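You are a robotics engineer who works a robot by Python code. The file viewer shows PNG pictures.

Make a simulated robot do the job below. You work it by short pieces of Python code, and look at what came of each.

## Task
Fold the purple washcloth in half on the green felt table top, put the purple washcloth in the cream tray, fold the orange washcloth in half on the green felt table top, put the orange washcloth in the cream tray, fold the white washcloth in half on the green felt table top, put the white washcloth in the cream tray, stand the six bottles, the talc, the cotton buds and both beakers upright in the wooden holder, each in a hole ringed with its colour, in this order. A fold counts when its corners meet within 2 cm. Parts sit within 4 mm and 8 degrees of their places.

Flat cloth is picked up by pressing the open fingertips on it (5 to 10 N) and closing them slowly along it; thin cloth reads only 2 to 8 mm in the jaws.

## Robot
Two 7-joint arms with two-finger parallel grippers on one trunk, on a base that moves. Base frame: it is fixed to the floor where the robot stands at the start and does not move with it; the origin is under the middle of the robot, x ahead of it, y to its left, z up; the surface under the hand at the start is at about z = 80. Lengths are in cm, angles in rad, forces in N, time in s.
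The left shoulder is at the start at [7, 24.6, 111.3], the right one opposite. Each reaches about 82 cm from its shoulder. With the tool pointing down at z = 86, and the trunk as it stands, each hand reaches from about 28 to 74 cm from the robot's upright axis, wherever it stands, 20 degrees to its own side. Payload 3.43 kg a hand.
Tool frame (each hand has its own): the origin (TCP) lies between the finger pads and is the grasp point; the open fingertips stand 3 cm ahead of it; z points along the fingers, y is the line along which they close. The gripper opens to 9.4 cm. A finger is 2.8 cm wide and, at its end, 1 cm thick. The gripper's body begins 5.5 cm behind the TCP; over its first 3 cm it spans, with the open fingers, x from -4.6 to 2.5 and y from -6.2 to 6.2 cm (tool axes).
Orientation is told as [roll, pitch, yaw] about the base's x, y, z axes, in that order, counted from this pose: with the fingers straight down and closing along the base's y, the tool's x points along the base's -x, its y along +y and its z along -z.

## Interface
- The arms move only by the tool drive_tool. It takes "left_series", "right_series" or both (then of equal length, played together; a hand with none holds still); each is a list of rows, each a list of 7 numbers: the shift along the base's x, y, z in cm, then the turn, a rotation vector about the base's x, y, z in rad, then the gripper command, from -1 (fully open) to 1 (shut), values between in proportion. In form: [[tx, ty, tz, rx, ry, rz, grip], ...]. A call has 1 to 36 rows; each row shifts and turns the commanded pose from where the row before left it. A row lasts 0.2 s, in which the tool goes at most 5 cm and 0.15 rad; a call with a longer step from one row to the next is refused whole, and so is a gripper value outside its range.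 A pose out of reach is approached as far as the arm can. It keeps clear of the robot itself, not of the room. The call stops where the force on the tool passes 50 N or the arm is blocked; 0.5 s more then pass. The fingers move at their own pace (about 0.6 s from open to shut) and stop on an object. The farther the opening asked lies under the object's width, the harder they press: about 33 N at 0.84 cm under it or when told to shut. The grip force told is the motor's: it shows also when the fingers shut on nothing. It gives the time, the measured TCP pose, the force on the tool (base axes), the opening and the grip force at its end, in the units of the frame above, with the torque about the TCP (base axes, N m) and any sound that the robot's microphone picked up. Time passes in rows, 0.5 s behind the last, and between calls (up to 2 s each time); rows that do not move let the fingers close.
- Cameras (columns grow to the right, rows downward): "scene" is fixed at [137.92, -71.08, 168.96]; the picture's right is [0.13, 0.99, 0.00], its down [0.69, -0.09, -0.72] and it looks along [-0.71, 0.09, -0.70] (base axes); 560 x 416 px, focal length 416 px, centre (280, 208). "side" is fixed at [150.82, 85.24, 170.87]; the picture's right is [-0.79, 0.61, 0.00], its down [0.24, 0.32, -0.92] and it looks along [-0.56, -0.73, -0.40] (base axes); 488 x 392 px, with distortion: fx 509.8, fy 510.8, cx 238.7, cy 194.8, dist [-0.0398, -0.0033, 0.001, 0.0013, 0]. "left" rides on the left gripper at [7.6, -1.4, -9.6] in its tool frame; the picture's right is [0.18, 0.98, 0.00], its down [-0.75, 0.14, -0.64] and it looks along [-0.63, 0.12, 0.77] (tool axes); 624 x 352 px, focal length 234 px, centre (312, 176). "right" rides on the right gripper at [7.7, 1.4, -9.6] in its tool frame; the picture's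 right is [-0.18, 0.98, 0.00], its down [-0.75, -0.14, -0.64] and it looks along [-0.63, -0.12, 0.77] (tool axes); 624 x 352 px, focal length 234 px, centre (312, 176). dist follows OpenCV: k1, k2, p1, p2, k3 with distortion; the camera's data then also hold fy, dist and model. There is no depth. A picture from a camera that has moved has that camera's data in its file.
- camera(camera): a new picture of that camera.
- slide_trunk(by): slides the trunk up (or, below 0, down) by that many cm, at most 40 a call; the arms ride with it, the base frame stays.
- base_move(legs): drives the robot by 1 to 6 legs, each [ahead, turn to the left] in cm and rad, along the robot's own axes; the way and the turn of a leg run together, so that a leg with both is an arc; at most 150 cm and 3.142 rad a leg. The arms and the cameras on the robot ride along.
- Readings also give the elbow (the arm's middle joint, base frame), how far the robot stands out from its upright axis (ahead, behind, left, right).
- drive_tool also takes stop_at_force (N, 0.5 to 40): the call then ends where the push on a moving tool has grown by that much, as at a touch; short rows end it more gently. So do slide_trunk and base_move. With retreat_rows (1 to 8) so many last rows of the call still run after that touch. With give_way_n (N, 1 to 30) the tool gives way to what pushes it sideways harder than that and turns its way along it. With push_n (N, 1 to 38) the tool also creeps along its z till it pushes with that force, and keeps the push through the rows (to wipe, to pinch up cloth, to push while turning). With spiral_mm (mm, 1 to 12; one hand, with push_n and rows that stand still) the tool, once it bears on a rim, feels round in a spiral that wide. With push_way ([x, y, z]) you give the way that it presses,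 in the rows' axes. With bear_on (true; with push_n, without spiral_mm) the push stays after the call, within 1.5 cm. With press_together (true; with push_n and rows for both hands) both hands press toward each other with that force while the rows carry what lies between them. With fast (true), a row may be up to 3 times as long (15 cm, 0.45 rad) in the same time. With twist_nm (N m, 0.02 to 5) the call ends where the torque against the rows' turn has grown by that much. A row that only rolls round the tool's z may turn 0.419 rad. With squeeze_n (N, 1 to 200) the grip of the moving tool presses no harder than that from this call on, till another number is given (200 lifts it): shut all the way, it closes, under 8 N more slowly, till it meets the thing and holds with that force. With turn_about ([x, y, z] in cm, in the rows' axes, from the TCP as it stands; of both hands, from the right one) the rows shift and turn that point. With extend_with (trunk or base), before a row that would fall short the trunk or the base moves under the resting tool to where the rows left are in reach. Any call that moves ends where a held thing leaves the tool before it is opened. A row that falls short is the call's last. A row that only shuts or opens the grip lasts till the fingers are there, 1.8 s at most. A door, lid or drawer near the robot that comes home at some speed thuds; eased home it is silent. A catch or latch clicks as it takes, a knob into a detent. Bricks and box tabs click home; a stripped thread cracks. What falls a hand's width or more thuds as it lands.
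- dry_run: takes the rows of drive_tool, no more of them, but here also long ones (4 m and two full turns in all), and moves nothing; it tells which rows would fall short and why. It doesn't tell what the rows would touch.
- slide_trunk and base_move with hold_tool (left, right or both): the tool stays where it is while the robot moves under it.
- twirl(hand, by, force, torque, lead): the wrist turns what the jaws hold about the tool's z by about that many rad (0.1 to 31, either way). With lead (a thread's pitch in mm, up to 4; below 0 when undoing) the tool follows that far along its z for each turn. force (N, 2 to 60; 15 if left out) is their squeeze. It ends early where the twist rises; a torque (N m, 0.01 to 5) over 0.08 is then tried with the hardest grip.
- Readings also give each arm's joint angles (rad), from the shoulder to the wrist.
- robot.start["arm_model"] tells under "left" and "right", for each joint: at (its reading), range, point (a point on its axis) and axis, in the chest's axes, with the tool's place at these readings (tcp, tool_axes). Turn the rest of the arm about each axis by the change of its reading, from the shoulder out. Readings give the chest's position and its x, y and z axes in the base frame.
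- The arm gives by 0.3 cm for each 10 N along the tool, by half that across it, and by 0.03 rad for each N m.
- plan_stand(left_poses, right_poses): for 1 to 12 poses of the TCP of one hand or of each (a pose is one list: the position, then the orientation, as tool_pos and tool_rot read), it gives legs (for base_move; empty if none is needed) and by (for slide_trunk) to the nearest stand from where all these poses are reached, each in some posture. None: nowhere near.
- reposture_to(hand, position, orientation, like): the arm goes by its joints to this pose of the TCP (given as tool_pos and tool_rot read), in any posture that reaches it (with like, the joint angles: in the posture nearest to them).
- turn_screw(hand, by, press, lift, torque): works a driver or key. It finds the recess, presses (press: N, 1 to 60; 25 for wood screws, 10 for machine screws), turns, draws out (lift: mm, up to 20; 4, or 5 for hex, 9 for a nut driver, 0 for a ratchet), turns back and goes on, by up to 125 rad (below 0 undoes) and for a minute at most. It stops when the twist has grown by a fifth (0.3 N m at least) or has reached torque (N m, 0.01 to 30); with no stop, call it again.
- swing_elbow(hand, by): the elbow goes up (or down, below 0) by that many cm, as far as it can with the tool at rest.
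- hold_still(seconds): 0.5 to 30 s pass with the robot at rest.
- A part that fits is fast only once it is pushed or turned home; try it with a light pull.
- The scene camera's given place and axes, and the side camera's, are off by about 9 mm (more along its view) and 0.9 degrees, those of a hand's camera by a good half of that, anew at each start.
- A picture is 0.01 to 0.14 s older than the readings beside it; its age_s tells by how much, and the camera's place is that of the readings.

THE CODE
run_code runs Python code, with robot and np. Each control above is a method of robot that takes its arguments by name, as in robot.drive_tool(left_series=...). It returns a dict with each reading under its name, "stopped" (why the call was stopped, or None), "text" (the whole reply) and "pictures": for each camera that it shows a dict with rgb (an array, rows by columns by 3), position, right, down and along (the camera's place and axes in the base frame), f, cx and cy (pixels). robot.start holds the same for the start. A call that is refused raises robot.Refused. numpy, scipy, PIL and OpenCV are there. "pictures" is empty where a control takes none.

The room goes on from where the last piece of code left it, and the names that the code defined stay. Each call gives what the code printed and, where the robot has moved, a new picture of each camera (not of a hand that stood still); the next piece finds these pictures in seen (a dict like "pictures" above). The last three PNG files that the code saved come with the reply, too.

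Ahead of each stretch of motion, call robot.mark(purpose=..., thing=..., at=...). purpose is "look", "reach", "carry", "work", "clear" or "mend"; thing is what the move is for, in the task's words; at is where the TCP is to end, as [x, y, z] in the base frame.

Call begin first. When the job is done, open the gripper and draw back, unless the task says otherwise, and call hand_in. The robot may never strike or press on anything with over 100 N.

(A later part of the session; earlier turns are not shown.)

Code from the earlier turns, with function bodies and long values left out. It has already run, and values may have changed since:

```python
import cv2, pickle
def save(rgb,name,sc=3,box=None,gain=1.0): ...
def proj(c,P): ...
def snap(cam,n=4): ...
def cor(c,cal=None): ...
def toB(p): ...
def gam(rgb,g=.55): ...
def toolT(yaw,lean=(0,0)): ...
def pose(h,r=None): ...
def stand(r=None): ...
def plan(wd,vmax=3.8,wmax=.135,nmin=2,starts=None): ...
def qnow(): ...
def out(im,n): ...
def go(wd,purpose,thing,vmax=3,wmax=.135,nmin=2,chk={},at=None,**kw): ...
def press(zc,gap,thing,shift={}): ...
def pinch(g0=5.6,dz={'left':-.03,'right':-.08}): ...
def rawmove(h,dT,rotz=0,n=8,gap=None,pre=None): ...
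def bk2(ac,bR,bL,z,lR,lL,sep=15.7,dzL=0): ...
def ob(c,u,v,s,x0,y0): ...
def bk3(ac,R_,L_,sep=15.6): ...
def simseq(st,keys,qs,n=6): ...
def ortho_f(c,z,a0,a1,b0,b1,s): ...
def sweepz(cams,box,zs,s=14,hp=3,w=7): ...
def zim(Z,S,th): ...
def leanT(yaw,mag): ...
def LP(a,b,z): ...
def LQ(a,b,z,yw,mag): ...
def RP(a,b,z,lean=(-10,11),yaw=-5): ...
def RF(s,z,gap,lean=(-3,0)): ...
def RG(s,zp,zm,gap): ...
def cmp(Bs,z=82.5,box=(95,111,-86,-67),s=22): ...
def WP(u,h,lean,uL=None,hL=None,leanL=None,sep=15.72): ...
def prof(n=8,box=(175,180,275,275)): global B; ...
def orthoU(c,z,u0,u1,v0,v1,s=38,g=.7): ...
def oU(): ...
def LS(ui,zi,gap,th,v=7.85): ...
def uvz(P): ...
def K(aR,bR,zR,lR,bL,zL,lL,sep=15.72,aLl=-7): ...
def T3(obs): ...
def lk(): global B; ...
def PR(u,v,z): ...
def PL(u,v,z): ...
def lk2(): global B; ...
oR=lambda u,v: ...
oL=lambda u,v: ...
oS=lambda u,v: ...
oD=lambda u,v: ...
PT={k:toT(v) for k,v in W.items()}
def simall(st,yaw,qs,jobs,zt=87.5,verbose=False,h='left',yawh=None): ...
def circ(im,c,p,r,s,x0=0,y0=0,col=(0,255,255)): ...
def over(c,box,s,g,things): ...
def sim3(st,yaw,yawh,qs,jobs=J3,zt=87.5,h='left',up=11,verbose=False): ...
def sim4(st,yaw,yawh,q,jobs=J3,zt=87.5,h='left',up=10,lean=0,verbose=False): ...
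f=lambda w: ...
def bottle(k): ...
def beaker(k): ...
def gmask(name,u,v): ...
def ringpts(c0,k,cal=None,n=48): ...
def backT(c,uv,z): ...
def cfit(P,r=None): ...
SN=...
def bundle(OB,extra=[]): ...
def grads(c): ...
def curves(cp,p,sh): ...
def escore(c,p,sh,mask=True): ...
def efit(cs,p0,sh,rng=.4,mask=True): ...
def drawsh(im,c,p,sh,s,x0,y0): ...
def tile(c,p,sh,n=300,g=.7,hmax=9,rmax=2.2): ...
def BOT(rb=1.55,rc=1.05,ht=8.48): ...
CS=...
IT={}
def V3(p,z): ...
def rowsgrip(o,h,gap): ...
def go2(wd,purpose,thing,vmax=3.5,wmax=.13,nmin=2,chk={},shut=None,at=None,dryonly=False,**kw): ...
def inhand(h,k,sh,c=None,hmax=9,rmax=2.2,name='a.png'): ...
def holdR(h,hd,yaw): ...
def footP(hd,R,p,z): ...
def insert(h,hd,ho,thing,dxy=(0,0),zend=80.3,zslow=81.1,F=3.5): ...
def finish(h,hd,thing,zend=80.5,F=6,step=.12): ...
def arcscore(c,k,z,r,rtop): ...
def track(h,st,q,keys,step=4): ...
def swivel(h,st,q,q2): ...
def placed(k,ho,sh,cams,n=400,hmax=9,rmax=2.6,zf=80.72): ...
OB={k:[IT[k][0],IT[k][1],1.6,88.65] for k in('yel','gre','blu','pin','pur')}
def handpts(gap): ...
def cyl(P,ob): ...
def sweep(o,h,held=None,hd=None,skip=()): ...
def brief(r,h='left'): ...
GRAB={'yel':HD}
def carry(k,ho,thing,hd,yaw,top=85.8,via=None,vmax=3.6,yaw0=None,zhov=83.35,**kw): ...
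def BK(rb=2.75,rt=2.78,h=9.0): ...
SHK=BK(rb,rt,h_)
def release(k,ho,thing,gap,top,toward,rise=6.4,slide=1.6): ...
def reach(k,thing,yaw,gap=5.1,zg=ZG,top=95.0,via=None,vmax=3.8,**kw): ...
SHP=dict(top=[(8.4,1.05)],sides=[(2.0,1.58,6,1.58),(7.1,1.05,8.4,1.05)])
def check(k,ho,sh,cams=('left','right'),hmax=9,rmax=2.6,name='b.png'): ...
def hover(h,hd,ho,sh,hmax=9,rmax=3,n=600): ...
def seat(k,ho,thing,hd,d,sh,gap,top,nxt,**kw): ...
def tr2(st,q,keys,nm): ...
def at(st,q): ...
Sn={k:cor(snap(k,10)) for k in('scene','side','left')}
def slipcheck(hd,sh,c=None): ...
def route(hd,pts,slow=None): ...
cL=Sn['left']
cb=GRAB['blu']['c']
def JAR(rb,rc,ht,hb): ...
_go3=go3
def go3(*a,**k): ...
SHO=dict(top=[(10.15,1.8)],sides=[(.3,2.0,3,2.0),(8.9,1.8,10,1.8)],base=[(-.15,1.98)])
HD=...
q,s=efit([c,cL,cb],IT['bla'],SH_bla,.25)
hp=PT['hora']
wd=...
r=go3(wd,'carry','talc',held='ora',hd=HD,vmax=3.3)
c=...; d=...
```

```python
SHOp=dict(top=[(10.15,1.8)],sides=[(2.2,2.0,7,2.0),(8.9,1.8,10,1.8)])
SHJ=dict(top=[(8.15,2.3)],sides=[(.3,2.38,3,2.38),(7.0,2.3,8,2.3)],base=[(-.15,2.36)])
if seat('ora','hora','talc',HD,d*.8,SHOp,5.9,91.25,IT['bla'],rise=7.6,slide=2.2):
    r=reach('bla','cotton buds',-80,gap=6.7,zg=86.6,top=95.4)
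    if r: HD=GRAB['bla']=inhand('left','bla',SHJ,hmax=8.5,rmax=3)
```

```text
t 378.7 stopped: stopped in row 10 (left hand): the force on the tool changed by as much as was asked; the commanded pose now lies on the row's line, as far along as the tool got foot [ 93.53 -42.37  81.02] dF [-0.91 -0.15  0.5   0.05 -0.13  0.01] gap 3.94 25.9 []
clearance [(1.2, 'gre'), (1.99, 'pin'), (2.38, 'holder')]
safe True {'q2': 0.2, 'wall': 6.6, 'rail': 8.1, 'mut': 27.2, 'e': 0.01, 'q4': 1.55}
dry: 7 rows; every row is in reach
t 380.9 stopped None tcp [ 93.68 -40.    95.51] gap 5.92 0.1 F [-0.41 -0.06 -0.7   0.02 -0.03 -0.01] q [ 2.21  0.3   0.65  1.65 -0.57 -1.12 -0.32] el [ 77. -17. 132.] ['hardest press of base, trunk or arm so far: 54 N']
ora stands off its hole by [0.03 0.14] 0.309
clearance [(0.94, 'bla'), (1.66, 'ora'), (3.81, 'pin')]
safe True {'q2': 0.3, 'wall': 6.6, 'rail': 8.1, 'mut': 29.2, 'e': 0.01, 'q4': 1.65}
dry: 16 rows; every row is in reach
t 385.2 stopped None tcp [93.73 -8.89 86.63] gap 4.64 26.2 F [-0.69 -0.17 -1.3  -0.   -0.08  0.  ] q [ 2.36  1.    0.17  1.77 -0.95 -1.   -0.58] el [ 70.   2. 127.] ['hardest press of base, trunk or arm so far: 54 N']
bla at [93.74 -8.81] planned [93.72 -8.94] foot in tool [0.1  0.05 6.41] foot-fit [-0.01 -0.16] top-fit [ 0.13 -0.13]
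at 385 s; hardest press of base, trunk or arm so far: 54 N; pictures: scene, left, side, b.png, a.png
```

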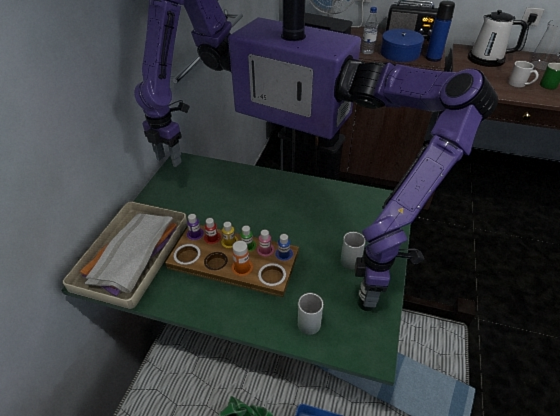

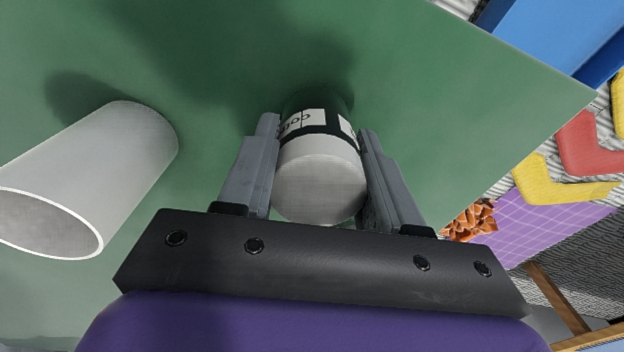

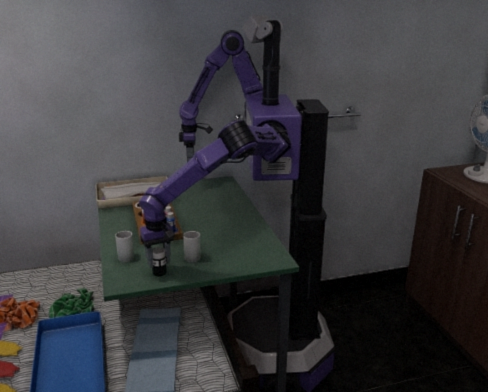

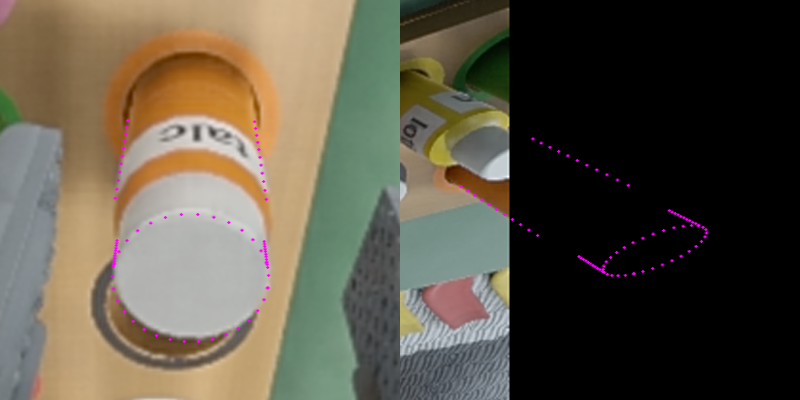

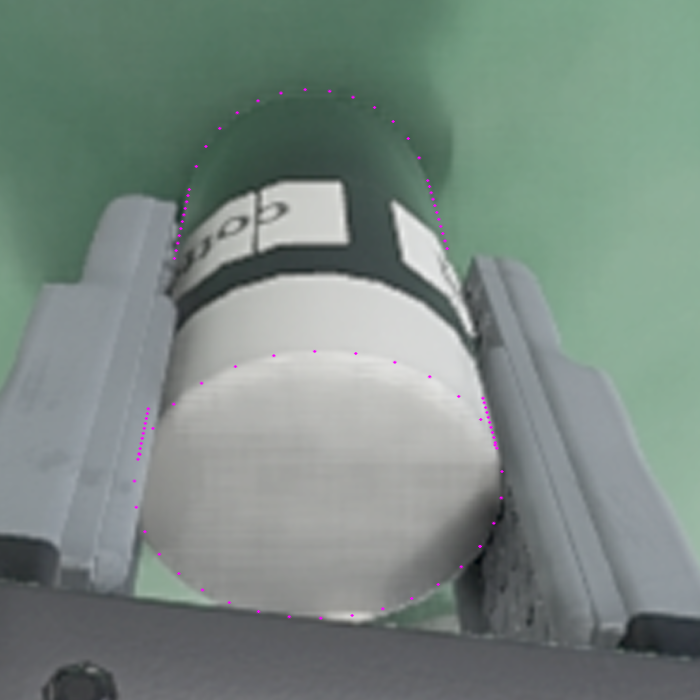

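```python
c=GRAB['bla']['c']; q,s=efit([c,GRAB['pin']['c'],cL],IT['bk1'],SHK,.25); print('bk1',np.round(q,2),[np.round(efit([x],q,SHK,.25)[0][:2],2) for x in(c,GRAB['pin']['c'],cL)]); IT['bk1']=q; OB['bk1'][:2]=q[:2]
HD['o']=np.array([-.06,.02,6.41]); hp=PT['hbla']
wd=route(HD,[(93.7,-9.2,82.8,-80),(93.7,-13.5,86.8,-82),(93.6,-26,91.6,-88),(93.5,-38,93.6,-94),(93.45,-47.3,93.2,-95),(hp[0],hp[1]-.05,90.6,-95),(hp[0],hp[1],86.6,-95),(hp[0],hp[1],83.35,-95)],[1.6,1.1,1,1,1.1,1.4,1.2,1.8])
r=go3(wd,'carry','cotton buds',held='bla',hd=HD,vmax=3.5)
if r: c,d=hover('left',HD,'hbla',SHJ,hmax=8.5,rmax=3.6)
```

```text
bk1 [ 81.53 -14.99  80.22] [array([ 81.46, -15.12]), array([ 81.51, -14.92]), array([ 81.57, -14.99])]
Traceback (most recent call last):
  File "code183", line 3, in go3
    r=_go3(*a,**k); return None if (r is None or r['stopped']) else r
  File "code165", line 29, in go3
    h='left'; o=plan(wd,vmax=vmax,wmax=wmax,nmin=nmin)
                ~~~~^^^^^^^^^^^^^^^^^^^^^^^^^^^^^^^^^^
  File "code9", line 27, in plan
    o={h:rows_for(h,wd[h],n,(starts or {}).get(h)) for h in wd}
         ~~~~~~~~^^^^^^^^^^^^^^^^^^^^^^^^^^^^^^^^^
  File "code9", line 21, in rows_for
    Pu=PchipInterpolator(ts,P)(u); Ru=Slerp(ts,Rr)(u); gu=np.interp(u,ts,g)
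                                      ~~~~~~~~~~~~^^^
ValueError: Interpolation times must be within the range [0.0, 0.9999999999999999], both inclusive.
at 385 s; hardest press of base, trunk or arm so far: 54 N; pictures: none, as the robot has not moved
```

```python
_plan=plan
def plan(wd,**k): return _plan({h:[(w[0]/v[-1][0] if i<len(v)-1 else 1.0,*w[1:]) for i,w in enumerate(v)] for h,v in wd.items()},**k)
r=go3(wd,'carry','cotton buds',held='bla',hd=HD,vmax=3.5)
if r: c,d=hover('left',HD,'hbla',SHJ,hmax=8.5,rmax=3.6)
```

```text
clearance [(0.58, 'holder'), (1.78, 'ora'), (1.82, 'yel')]
safe True {'q2': 0.0, 'wall': 6.6, 'rail': 8.1, 'mut': 21.4, 'e': 0.0, 'q4': 1.34}
dry: 21 rows; every row is in reach
t 389.7 stopped None tcp [ 93.5  -49.96  89.79] gap 4.64 25.7 F [-0.39 -0.37 -1.2   0.05 -0.03  0.01] q [ 1.98  0.    0.7   1.33 -0.52 -1.1  -0.26] el [ 79. -26. 127.] ['hardest press of base, trunk or arm so far: 54 N']
foot [ 93.49 -50.02  83.38] seen [ 93.48 -49.94] top [ 93.57 -49.93] rings [[0.04, 0.14], [0.06, 0.14]] own [0.03 0.15] to go [-0.01  0.13]
at 390 s; hardest press of base, trunk or arm so far: 54 N; pictures: scene, left, side, a.png
```

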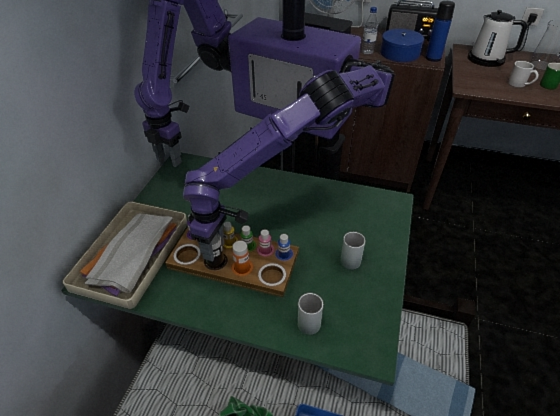

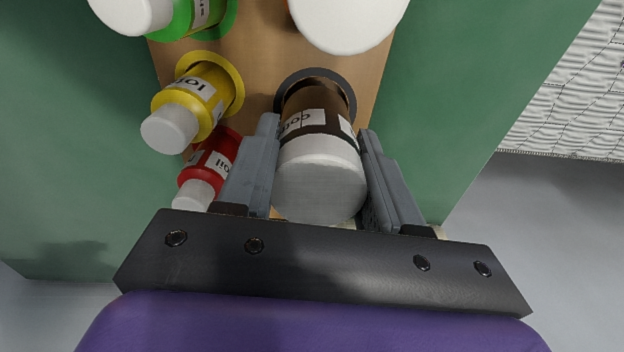

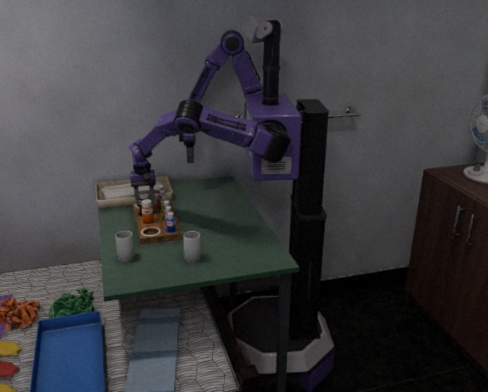

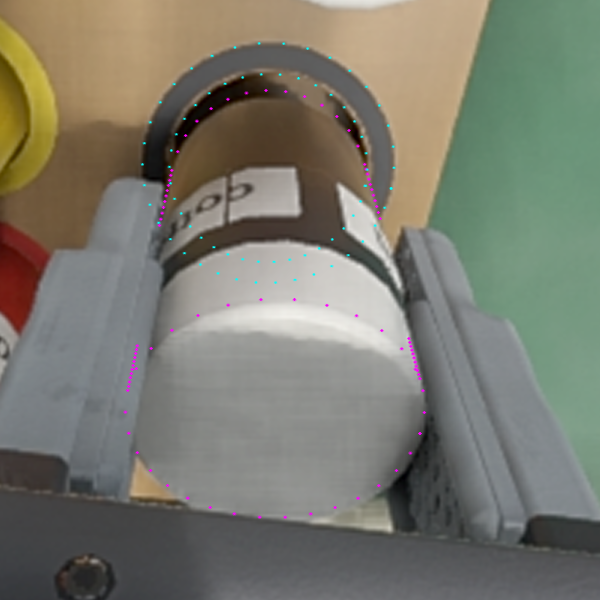

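```python
SHJp=dict(top=[(8.15,2.3)],sides=[(2.2,2.38,5.5,2.38),(7.0,2.3,8,2.3)])
SHKh=dict(top=[(8.95,2.8)],sides=[(.3,2.8,3,2.8),(8.2,2.8,8.8,2.8)],base=[(-.15,2.78)])
OB['bk1'][2]=OB['bk2'][2]=2.82
if seat('bla','hbla','cotton buds',HD,d*.9,SHJp,6.2,89.25,IT['bk2'],rise=8.8,slide=1.2):
    r=reach('bk2','beaker',-120,gap=7.7,zg=87.4,top=96.0,squeeze_n=22)
    if r: HD=GRAB['bk2']=inhand('left','bk2',SHKh,hmax=9.2,rmax=3.4)
```

```text
t 392.4 stopped: stopped in row 10 (left hand): the force on the tool changed by as much as was asked; the commanded pose now lies on the row's line, as far along as the tool got foot [ 93.48 -49.9   80.96] dF [ 0.24  0.74  1.   -0.08  0.02 -0.02] gap 4.64 26.2 []
clearance [(1.15, 'yel'), (1.81, 'holder'), (2.67, 'red')]
safe True {'q2': -0.02, 'wall': 6.6, 'rail': 8.1, 'mut': 21.7, 'e': 0.0, 'q4': 1.31}
dry: 9 rows; every row is in reach
t 394.9 stopped None tcp [ 93.53 -48.63  96.19] gap 6.03 0.1 F [ 0.63  0.04 -0.7  -0.02  0.08 -0.02] q [ 2.13  0.06  0.72  1.42 -0.43 -1.19 -0.27] el [ 77. -24. 131.] ['hardest press of base, trunk or arm so far: 54 N']
bla stands off its hole by [0.05 0.22] 0.374
clearance [(1.02, 'bk2'), (2.09, 'ora'), (3.99, 'bla')]
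safe True {'q2': 0.06, 'wall': 6.6, 'rail': 8.1, 'mut': 22.4, 'e': 0.0, 'q4': 1.33}
dry: 15 rows; every row is in reach
t 399.2 stopped None tcp [103.7  -21.54  87.35] gap 5.48 19.3 F [0.63 0.04 1.   0.07 0.14 0.  ] q [ 1.92  0.65  0.64  1.33 -0.74 -1.15 -1.18] el [ 78.  -7. 124.] ['hardest press of base, trunk or arm so far: 54 N']
bk2 at [103.73 -21.49] planned [103.65 -21.55] foot in tool [ 0.06 -0.02  7.13] foot-fit [ 0.02 -0.02] top-fit [-0.11 -0.18]
at 399 s; hardest press of base, trunk or arm so far: 54 N; pictures: scene, left, side, b.png, a.png
```

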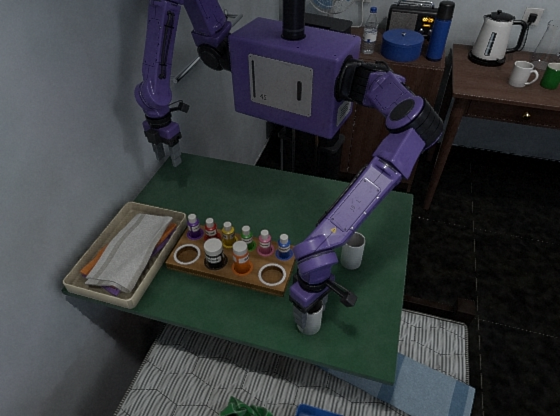

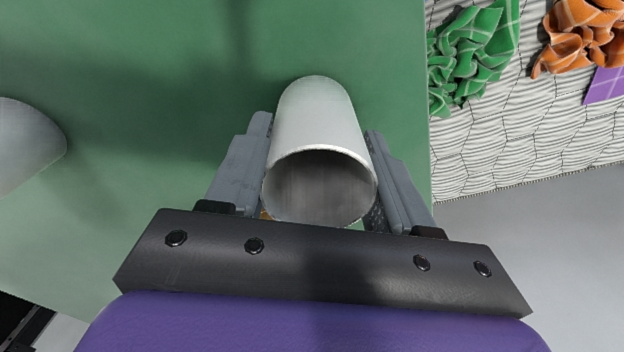

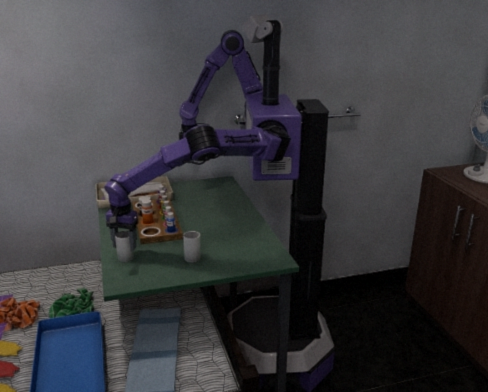

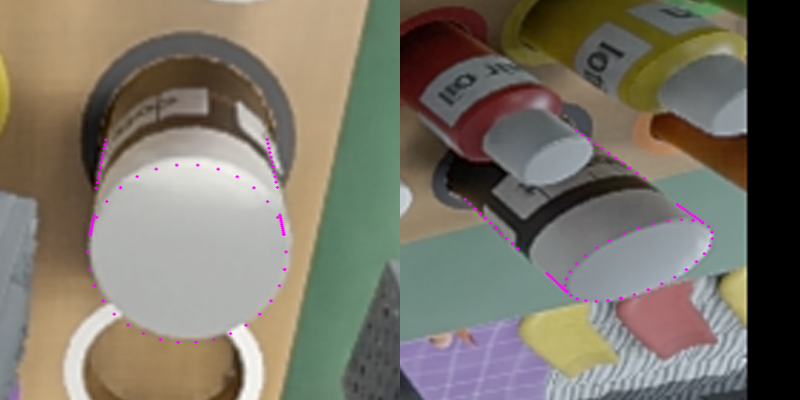

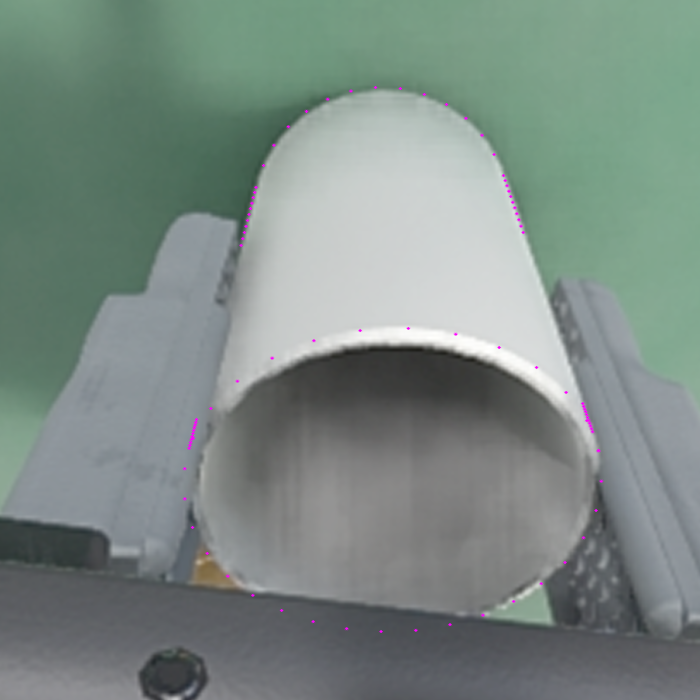

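```python
HD['o']=HD['o']-[.13,.0,0]; hp=PT['hw1']
wd=route(HD,[(103.65,-21.8,82.8,-120),(102.8,-26.5,86.8,-121),(100.4,-39,91.4,-125),(97.0,-51,92.2,-130),(94.1,-57.6,90.6,-130),(hp[0],hp[1],87,-130),(hp[0],hp[1],83.35,-130)],[1.6,1.1,1,1,1.2,1.4,1.8])
r=go3(wd,'carry','beaker',held='bk2',hd=HD,vmax=3.5,q2min=-.3)
if r: c,d=hover('left',HD,'hw1',SHKh,hmax=9.2,rmax=4)
```

```text
clearance [(0.58, 'holder'), (1.18, 'ora'), (2.18, 'bla')]
safe True {'q2': -0.2, 'wall': 6.6, 'rail': 8.1, 'mut': 16.2, 'e': 0.0, 'q4': 0.97}
dry: 20 rows; every row is in reach
t 403.7 stopped None tcp [ 93.49 -58.44  90.47] gap 5.45 19.4 F [ 0.56 -0.31  0.5   0.07  0.08  0.01] q [ 1.8  -0.2   0.84  0.96 -0.5  -1.33 -0.78] el [ 78. -32. 122.] ['hardest press of base, trunk or arm so far: 54 N']
foot [ 93.43 -58.45  83.34] seen [ 93.51 -58.39] top [ 93.49 -58.6 ] rings [[0.02, 0.09]] own [0.02 0.1 ] to go [-0.06  0.02]
at 404 s; hardest press of base, trunk or arm so far: 54 N; pictures: scene, left, side, a.png
```

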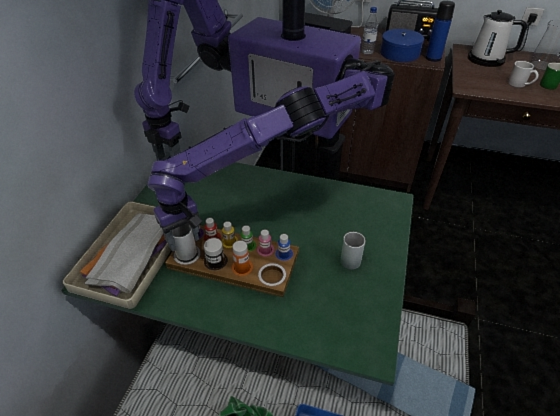

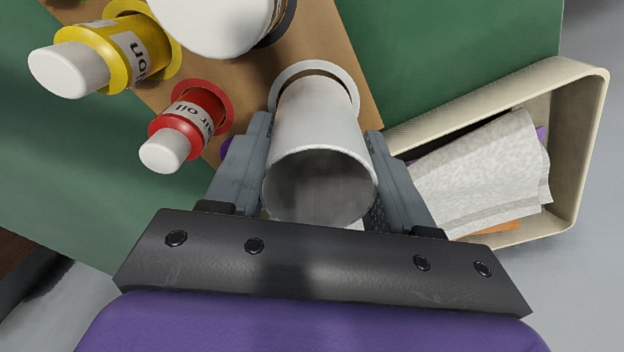

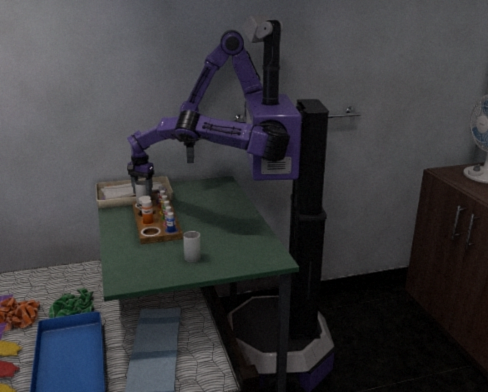

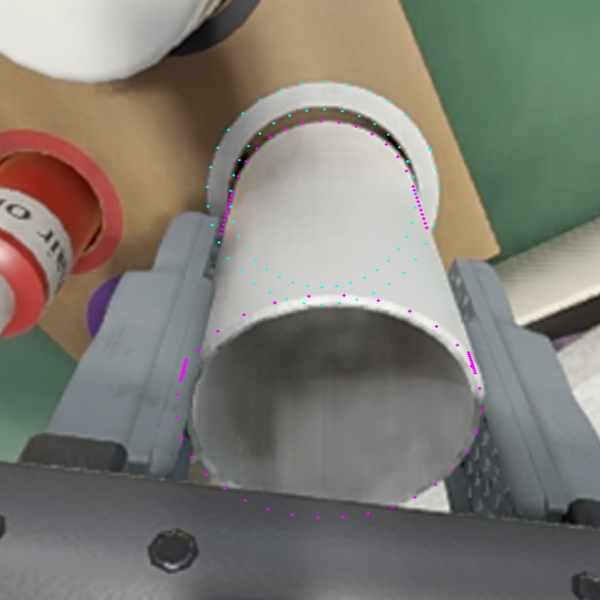

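```python
SHKp=dict(top=[(8.95,2.8)],sides=[(2.2,2.8,8.6,2.8)])
ok=seat('bk2','hw1','beaker',HD,d*.8,SHKp,7.1,90.05,IT['bk1'],rise=7.6,slide=1.2)
stC=stand()
for yw in(-20,-45,-70):
    print(yw); q=tr2(stC,qnow()['left'],[pose('left'),(np.array([87,-38,96.3]),toolT((yw-130)/2)),(V3(IT['bk1']+[.5,-2,0],94.5),toolT(yw)),(V3(IT['bk1'],92),toolT(yw)),(V3(IT['bk1'],87.4),toolT(yw))],'bk1')
    q=tr2(stC,q,[at(stC,q),(V3(IT['bk1'],91),toolT(yw)),(np.array([92,-24,93.]),toolT(-45)),(V3(PT['hw2'],92),toolT(-45)),(V3(PT['hw2'],88),toolT(-45))],'hw2')
```

```text
t 406.2 stopped: stopped in row 9 (left hand): the force on the tool changed by as much as was asked; the commanded pose now lies on the row's line, as far along as the tool got foot [ 93.36 -58.44  81.02] dF [-0.08  0.19 -0.4  -0.06 -0.01 -0.03] gap 5.45 19.4 []
clearance [(1.55, 'red'), (2.59, 'holder'), (2.61, 'bla')]
safe True {'q2': -0.21, 'wall': 6.6, 'rail': 8.1, 'mut': 16.5, 'e': 0.01, 'q4': 0.93}
dry: 7 rows; every row is in reach
t 408.4 stopped None tcp [ 94.19 -57.57  95.74] gap 7.05 0.1 F [ 0.21 -0.24 -0.5   0.02  0.02 -0.02] q [ 1.92 -0.15  0.86  1.01 -0.42 -1.41 -0.78] el [ 77. -31. 125.] ['hardest press of base, trunk or arm so far: 54 N']
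bk2 stands off its hole by [0.   0.08] 0.43
-20
   bk1   q [ 2.55  0.37 -0.21  2.28 -0.68 -0.3   0.28] q1<2.81 q2 -0.15..0.40 q4<2.34 dq 0.26 e 0.00 el [ 71. -11. 138.]
   hw2   q [ 2.2   0.19  0.34  1.71 -0.48 -0.75  0.24] q1<2.70 q2 0.19..0.43 q4<2.32 dq 0.15 e 0.00 el [ 77. -19. 132.]
-45
   bk1   q [ 2.57  0.47 -0.19  2.28 -0.91 -0.38  0.07] q1<2.83 q2 -0.15..0.52 q4<2.34 dq 0.26 e 0.00 el [ 71.  -8. 138.]
   hw2   q [ 2.2   0.2   0.35  1.71 -0.49 -0.76  0.25] q1<2.73 q2 0.20..0.51 q4<2.32 dq 0.15 e 0.00 el [ 77. -19. 132.]
-70
   bk1   q [ 2.61  0.64 -0.16  2.28 -1.11 -0.54 -0.16] q1<2.85 q2 -0.15..0.66 q4<2.34 dq 0.26 e 0.00 el [ 70.  -4. 136.]
   hw2   q [ 2.2   0.21  0.36  1.71 -0.51 -0.77  0.27] q1<2.77 q2 0.21..0.66 q4<2.32 dq 0.16 e 0.00 el [ 77. -18. 132.]
at 408 s; hardest press of base, trunk or arm so far: 54 N; pictures: scene, left, side, b.png
```

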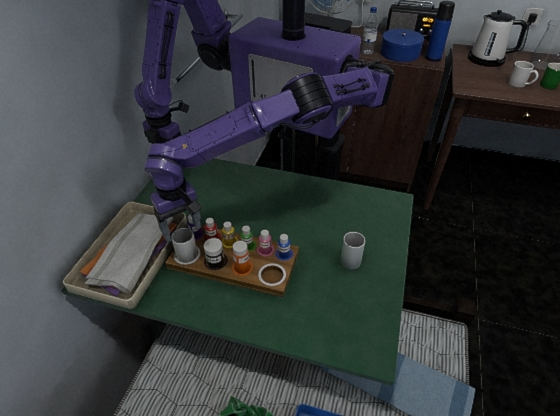

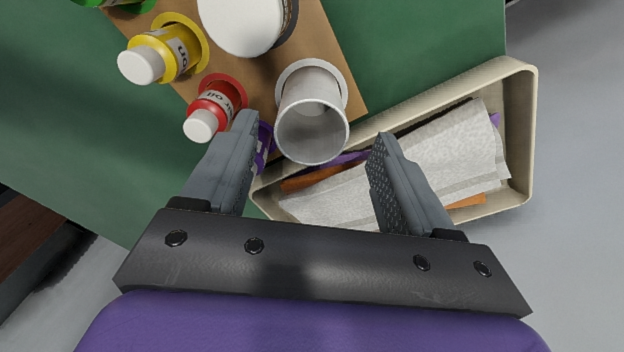

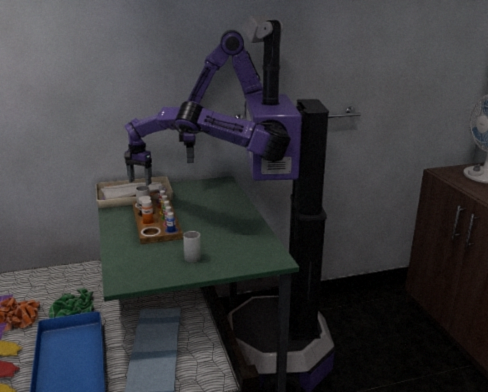

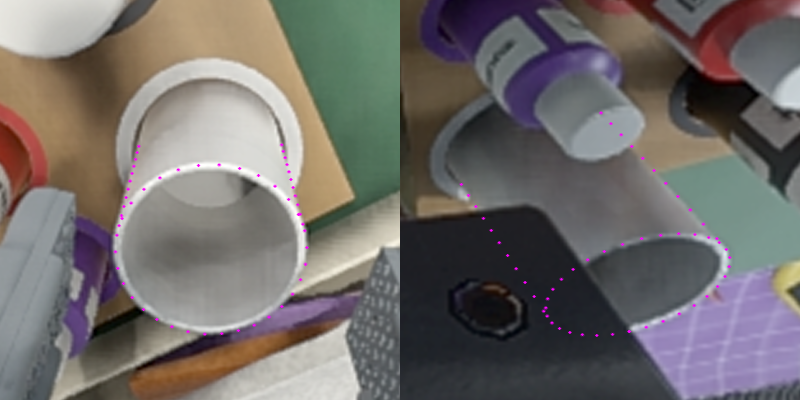

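```python
r=reach('bk1','beaker',-52,gap=7.7,zg=87.4,top=96.0)
if r: HD=GRAB['bk1']=inhand('left','bk1',SHKh,hmax=9.2,rmax=3.4)
```

```text
clearance [(1.01, 'bk1'), (2.09, 'ora'), (2.74, 'bk2')]
safe True {'q2': -0.15, 'wall': 6.6, 'rail': 8.1, 'mut': 17.1, 'e': 0.0, 'q4': 1.01}
dry: 19 rows; every row is in reach
t 413.6 stopped None tcp [ 81.59 -14.93  87.34] gap 5.54 19.0 F [-2.77  0.17 -2.7  -0.13 -0.39 -0.03] q [ 2.58  0.52 -0.18  2.28 -0.99 -0.43  0.02] el [ 71.  -7. 137.] ['hardest press of base, trunk or arm so far: 54 N']
bk1 at [ 81.57 -14.88] planned [ 81.53 -14.99] foot in tool [0.03 0.02 7.12] foot-fit [ 0.   -0.01] top-fit [ 0.22 -0.06]
at 414 s; hardest press of base, trunk or arm so far: 54 N; pictures: scene, left, side, a.png
```

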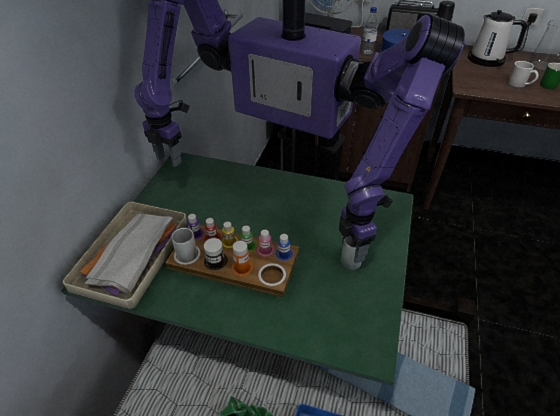

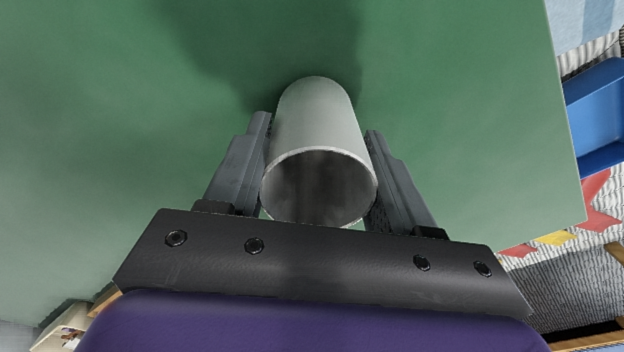

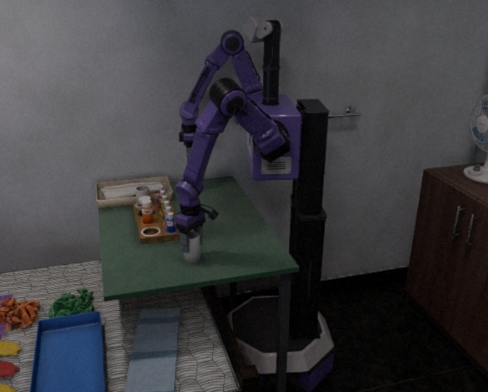

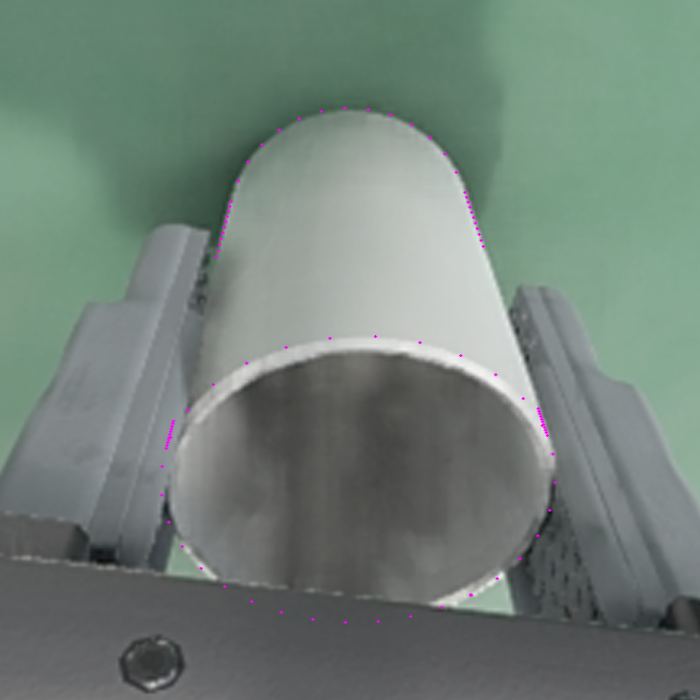

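```python
HD['o']=HD['o']-[.08,.03,0]; hp=PT['hw2']
wd=route(HD,[(81.8,-15.1,82.6,-52),(85.2,-17.5,85.4,-52),(91.6,-23.8,86.2,-50),(93.7,-31.2,85.4,-48),(hp[0],hp[1]+.2,84.2,-48),(hp[0],hp[1],83.35,-48)],[1.6,1.2,1,1.1,1.4,2.6])
r=go3(wd,'carry','beaker',held='bk1',hd=HD,vmax=3.0)
if r: c,d=hover('left',HD,'hw2',SHKh,hmax=9.2,rmax=4)
```

```text
clearance [(0.58, 'holder'), (2.26, 'pin'), (2.32, 'blu')]
safe True {'q2': 0.22, 'wall': 6.6, 'rail': 8.2, 'mut': 33.9, 'e': 0.01, 'q4': 1.74}
dry: 15 rows; every row is in reach
t 417.0 stopped None tcp [ 93.48 -33.97  90.52] gap 5.54 19.5 F [-2.47  0.5  -3.1  -0.17 -0.37 -0.04] q [ 2.26  0.22  0.36  1.74 -0.46 -0.81  0.21] el [ 76. -18. 134.] ['hardest press of base, trunk or arm so far: 54 N']
foot [ 93.49 -34.01  83.4 ] seen [ 93.43 -33.94] top [ 93.67 -33.97] rings [] own [-0.06  0.15] to go [0.   0.04]
at 417 s; hardest press of base, trunk or arm so far: 54 N; pictures: scene, left, side, a.png
```

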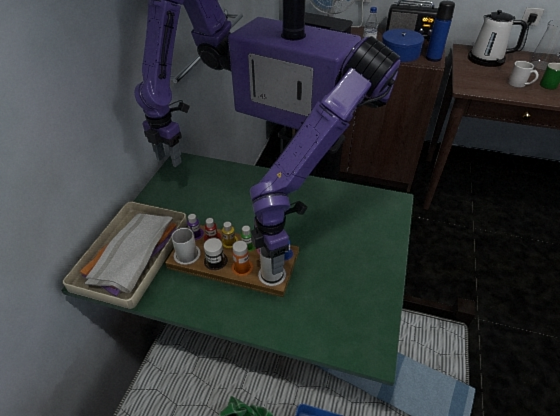

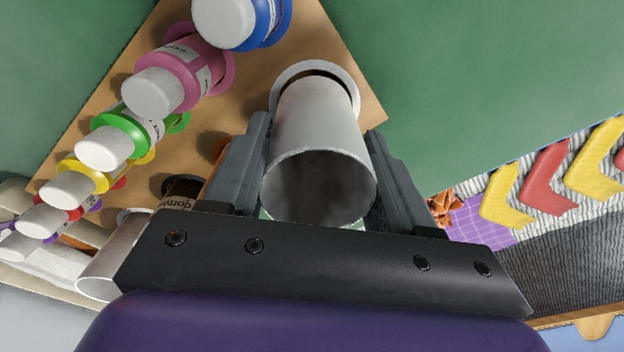

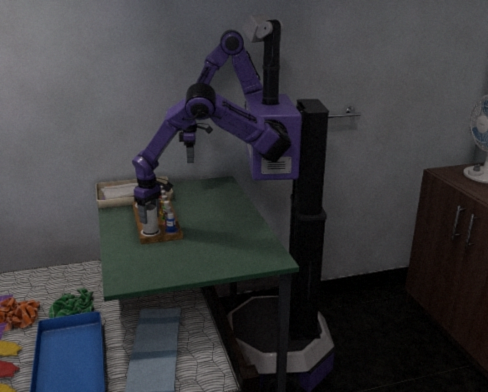

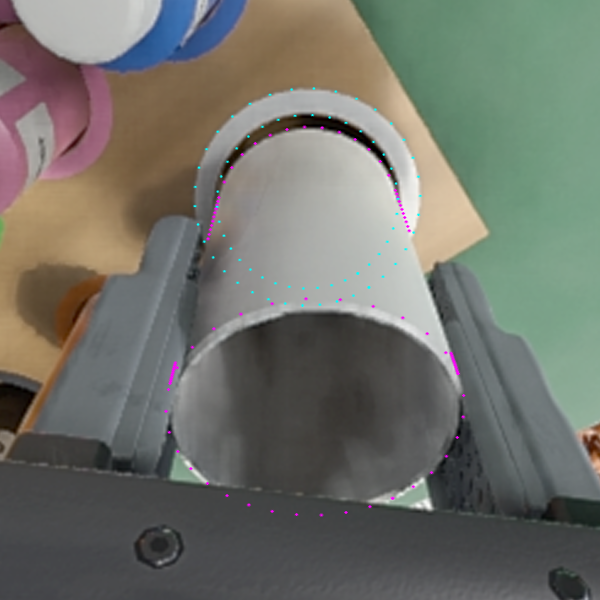

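```python
r=insert('left',HD,'hw2','beaker',dxy=tuple(d*.8),zend=80.75,zslow=81.35,F=4); p,R=pose('left')
if (p+R@HD['o'])[2]<81.15:
    OB['bk1'][:2]=PT['hw2'][:2]; OB['bk1'][3]=90.05
    wd={'left':[(.12,p,R,6.6),(.2,p+[0,0,.3],R,7.1),(.55,p+[0,.1,7.0],R,7.1),(.78,p+[-1.8,3.2,11.2],R,7.1),(1,p+[-5,9,13],toolT(-55),7.1)]}
    r=go3(wd,'clear','beaker',skip=('bk1',),vmax=3.0)
    Fn={k:cor(snap(k,10)) for k in('left','right','scene','side')}
    save(gam(Fn['scene']['rgb']),'a.png',5,(55,185,310,315)); save(gam(Fn['left']['rgb'],.9),'b.png',2); save(gam(Fn['side']['rgb']),'c.png',9,(90,160,210,250))
```

```text
t 419.7 stopped: stopped in row 10 (left hand): the force on the tool changed by as much as was asked; the commanded pose now lies on the row's line, as far along as the tool got foot [ 93.45 -34.01  81.02] dF [ 2.28 -0.04  3.5   0.14  0.29  0.04] gap 5.54 19.2 []
clearance [(1.53, 'pin'), (2.38, 'ora'), (2.59, 'holder')]
safe True {'q2': 0.2, 'wall': 6.6, 'rail': 8.2, 'mut': 33.7, 'e': 0.0, 'q4': 1.72}
dry: 12 rows; every row is in reach
t 422.6 stopped None tcp [ 88.4  -25.03 101.11] gap 7.05 0.0 F [ 0.5  -0.44  0.1   0.07  0.07  0.  ] q [ 2.74  0.5   0.21  2.09 -0.48 -1.    0.07] el [ 67.  -8. 140.] ['hardest press of base, trunk or arm so far: 54 N']
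at 423 s; hardest press of base, trunk or arm so far: 54 N; pictures: scene, left, side, a.png, b.png, c.png
```

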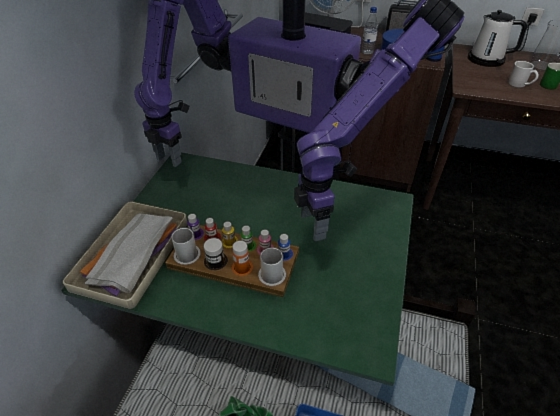

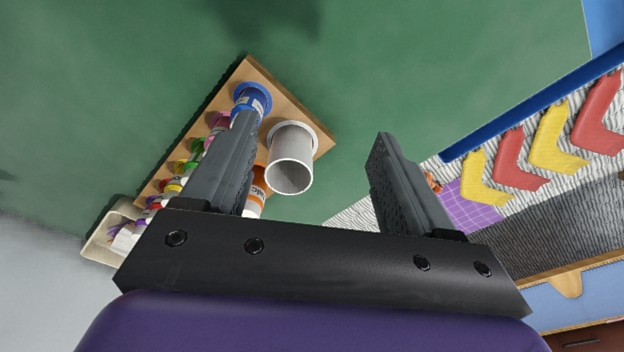

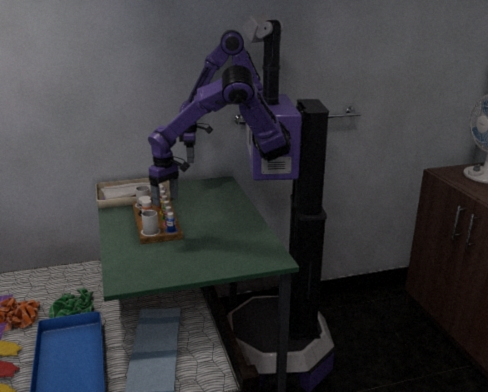

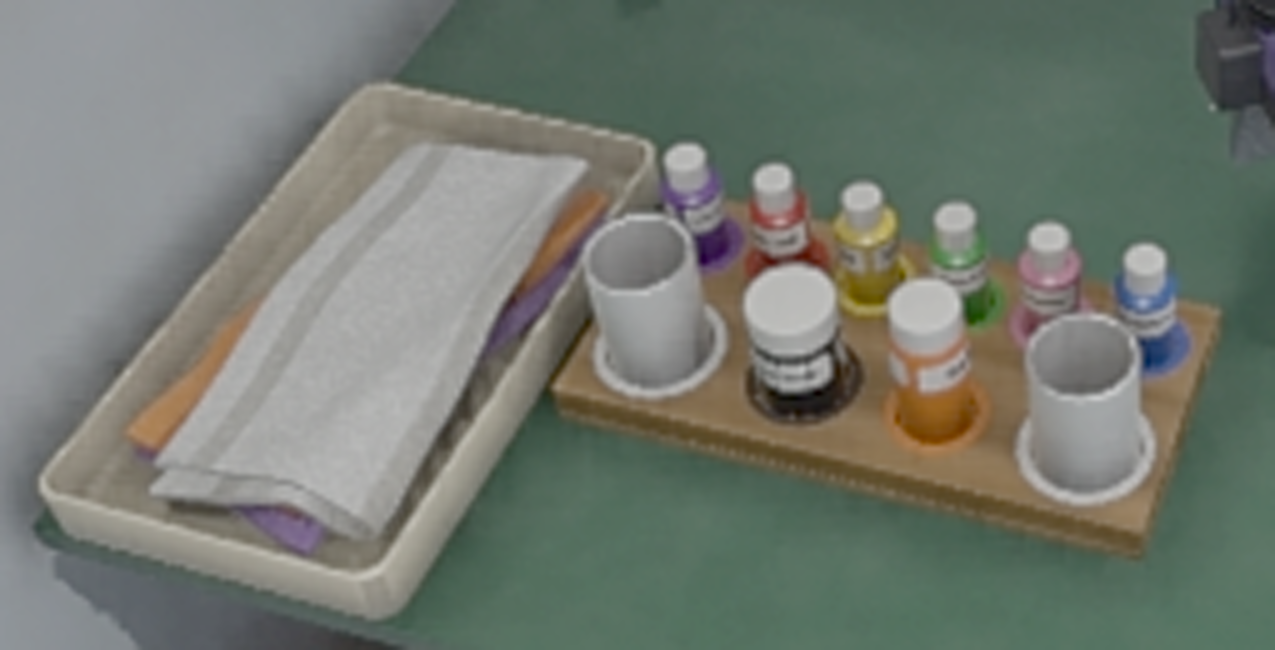

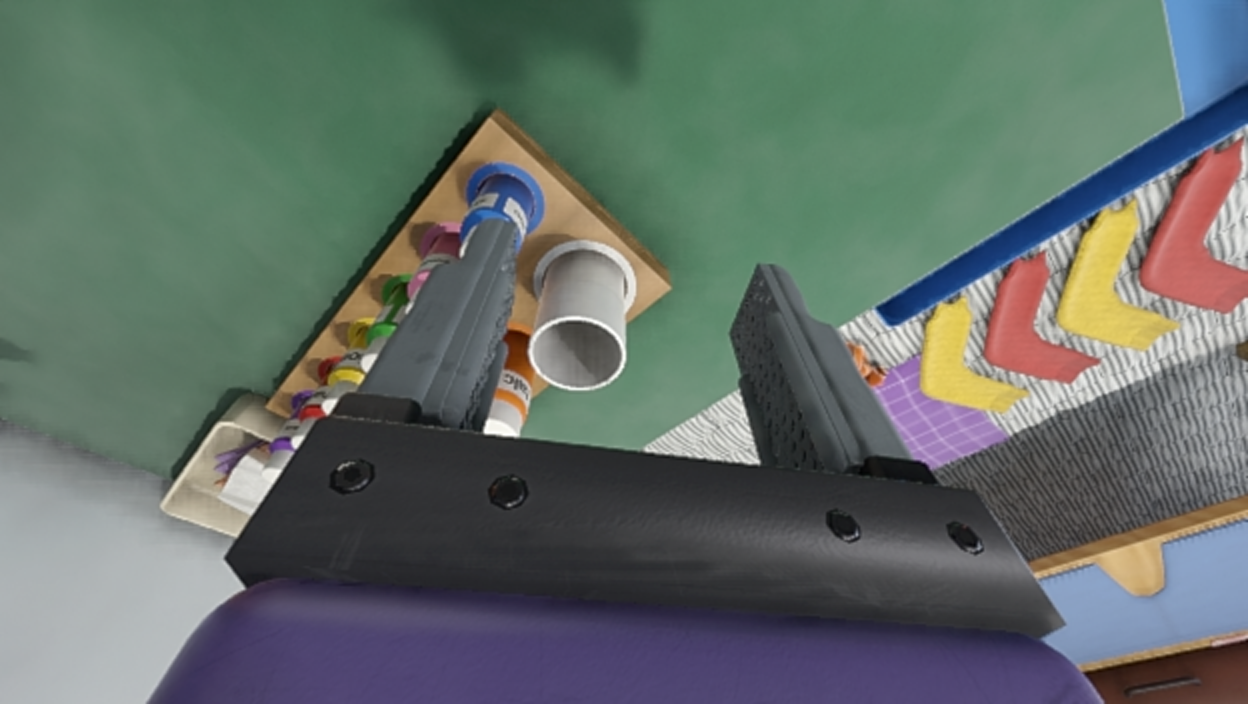

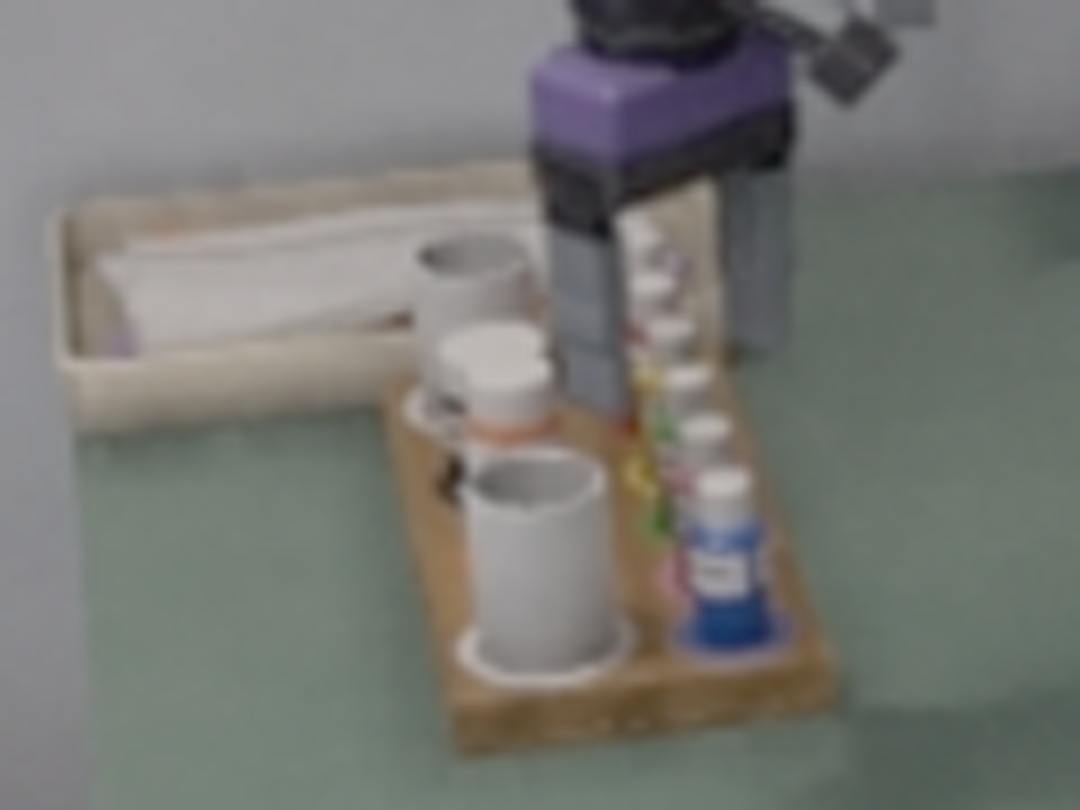

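```python
SH_={'pur':SHP,'red':SHP,'yel':SHP,'gre':SHP,'pin':SHP,'blu':SHP,'ora':SHOp,'bla':SHJp,'bk2':SHKp,'bk1':SHKp}; HO_={'pur':'hpur','red':'hred','yel':'hyel','gre':'hgre','pin':'hpin','blu':'hblu','ora':'hora','bla':'hbla','bk2':'hw1','bk1':'hw2'}
print({k:np.round(efit([Fn['scene']],V3(PT[HO_[k]],81),SH_[k],.5)[0][:2]-PT[HO_[k]][:2],2).tolist() for k in SH_})
print('last beaker',np.round(efit([Fn['left']],V3(PT['hw2'],81),SHKp,.4,mask=False)[0][:2]-PT['hw2'][:2],2))
def crop3(c,P,w,n=420,g=.8):
    c=cor(c); uv=proj(c,toB(np.array(P,float)))[0]; d=np.linalg.norm(toB(np.array(P,float))-c['position']); W_=w*c['f']/d; s=n/W_; x0,y0=uv-W_/2
    return cv2.warpAffine(gam(c['rgb'],g),np.array([[s,0,(.5-x0)*s-.5],[0,s,(.5-y0)*s-.5]]),(n,n),flags=cv2.INTER_CUBIC)
P=(105.5,-81.5,82.6); names=['A4','A6','Bm4','Bm6','Bw10','H0']
out(np.vstack([np.hstack([crop3(SN[k]['left'],P,16) for k in names[:3]]),np.hstack([crop3(SN[k]['left'],P,16) for k in names[3:]])]),'a.png')
out(np.vstack([np.hstack([crop3(SN[k]['scene'],P,16,g=.6) for k in('A4','A6','Bm4')]),np.hstack([crop3(x,P,16,g=.6) for x in(SN['Bm6']['scene'],SN['Bw10']['scene'],Fn['scene'])])]),'b.png')
```

```text
{'pur': [-0.32, -0.02], 'red': [-0.22, -0.1], 'yel': [-0.36, -0.2], 'gre': [-0.28, -0.1], 'pin': [-0.34, -0.24], 'blu': [-0.28, -0.06], 'ora': [-0.18, -0.04], 'bla': [-0.2, -0.06], 'bk2': [-0.5, -0.24], 'bk1': [-0.48, -0.2]}
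last beaker [ 0.08 -0.06]
at 423 s; hardest press of base, trunk or arm so far: 54 N; pictures: a.png, b.png
```

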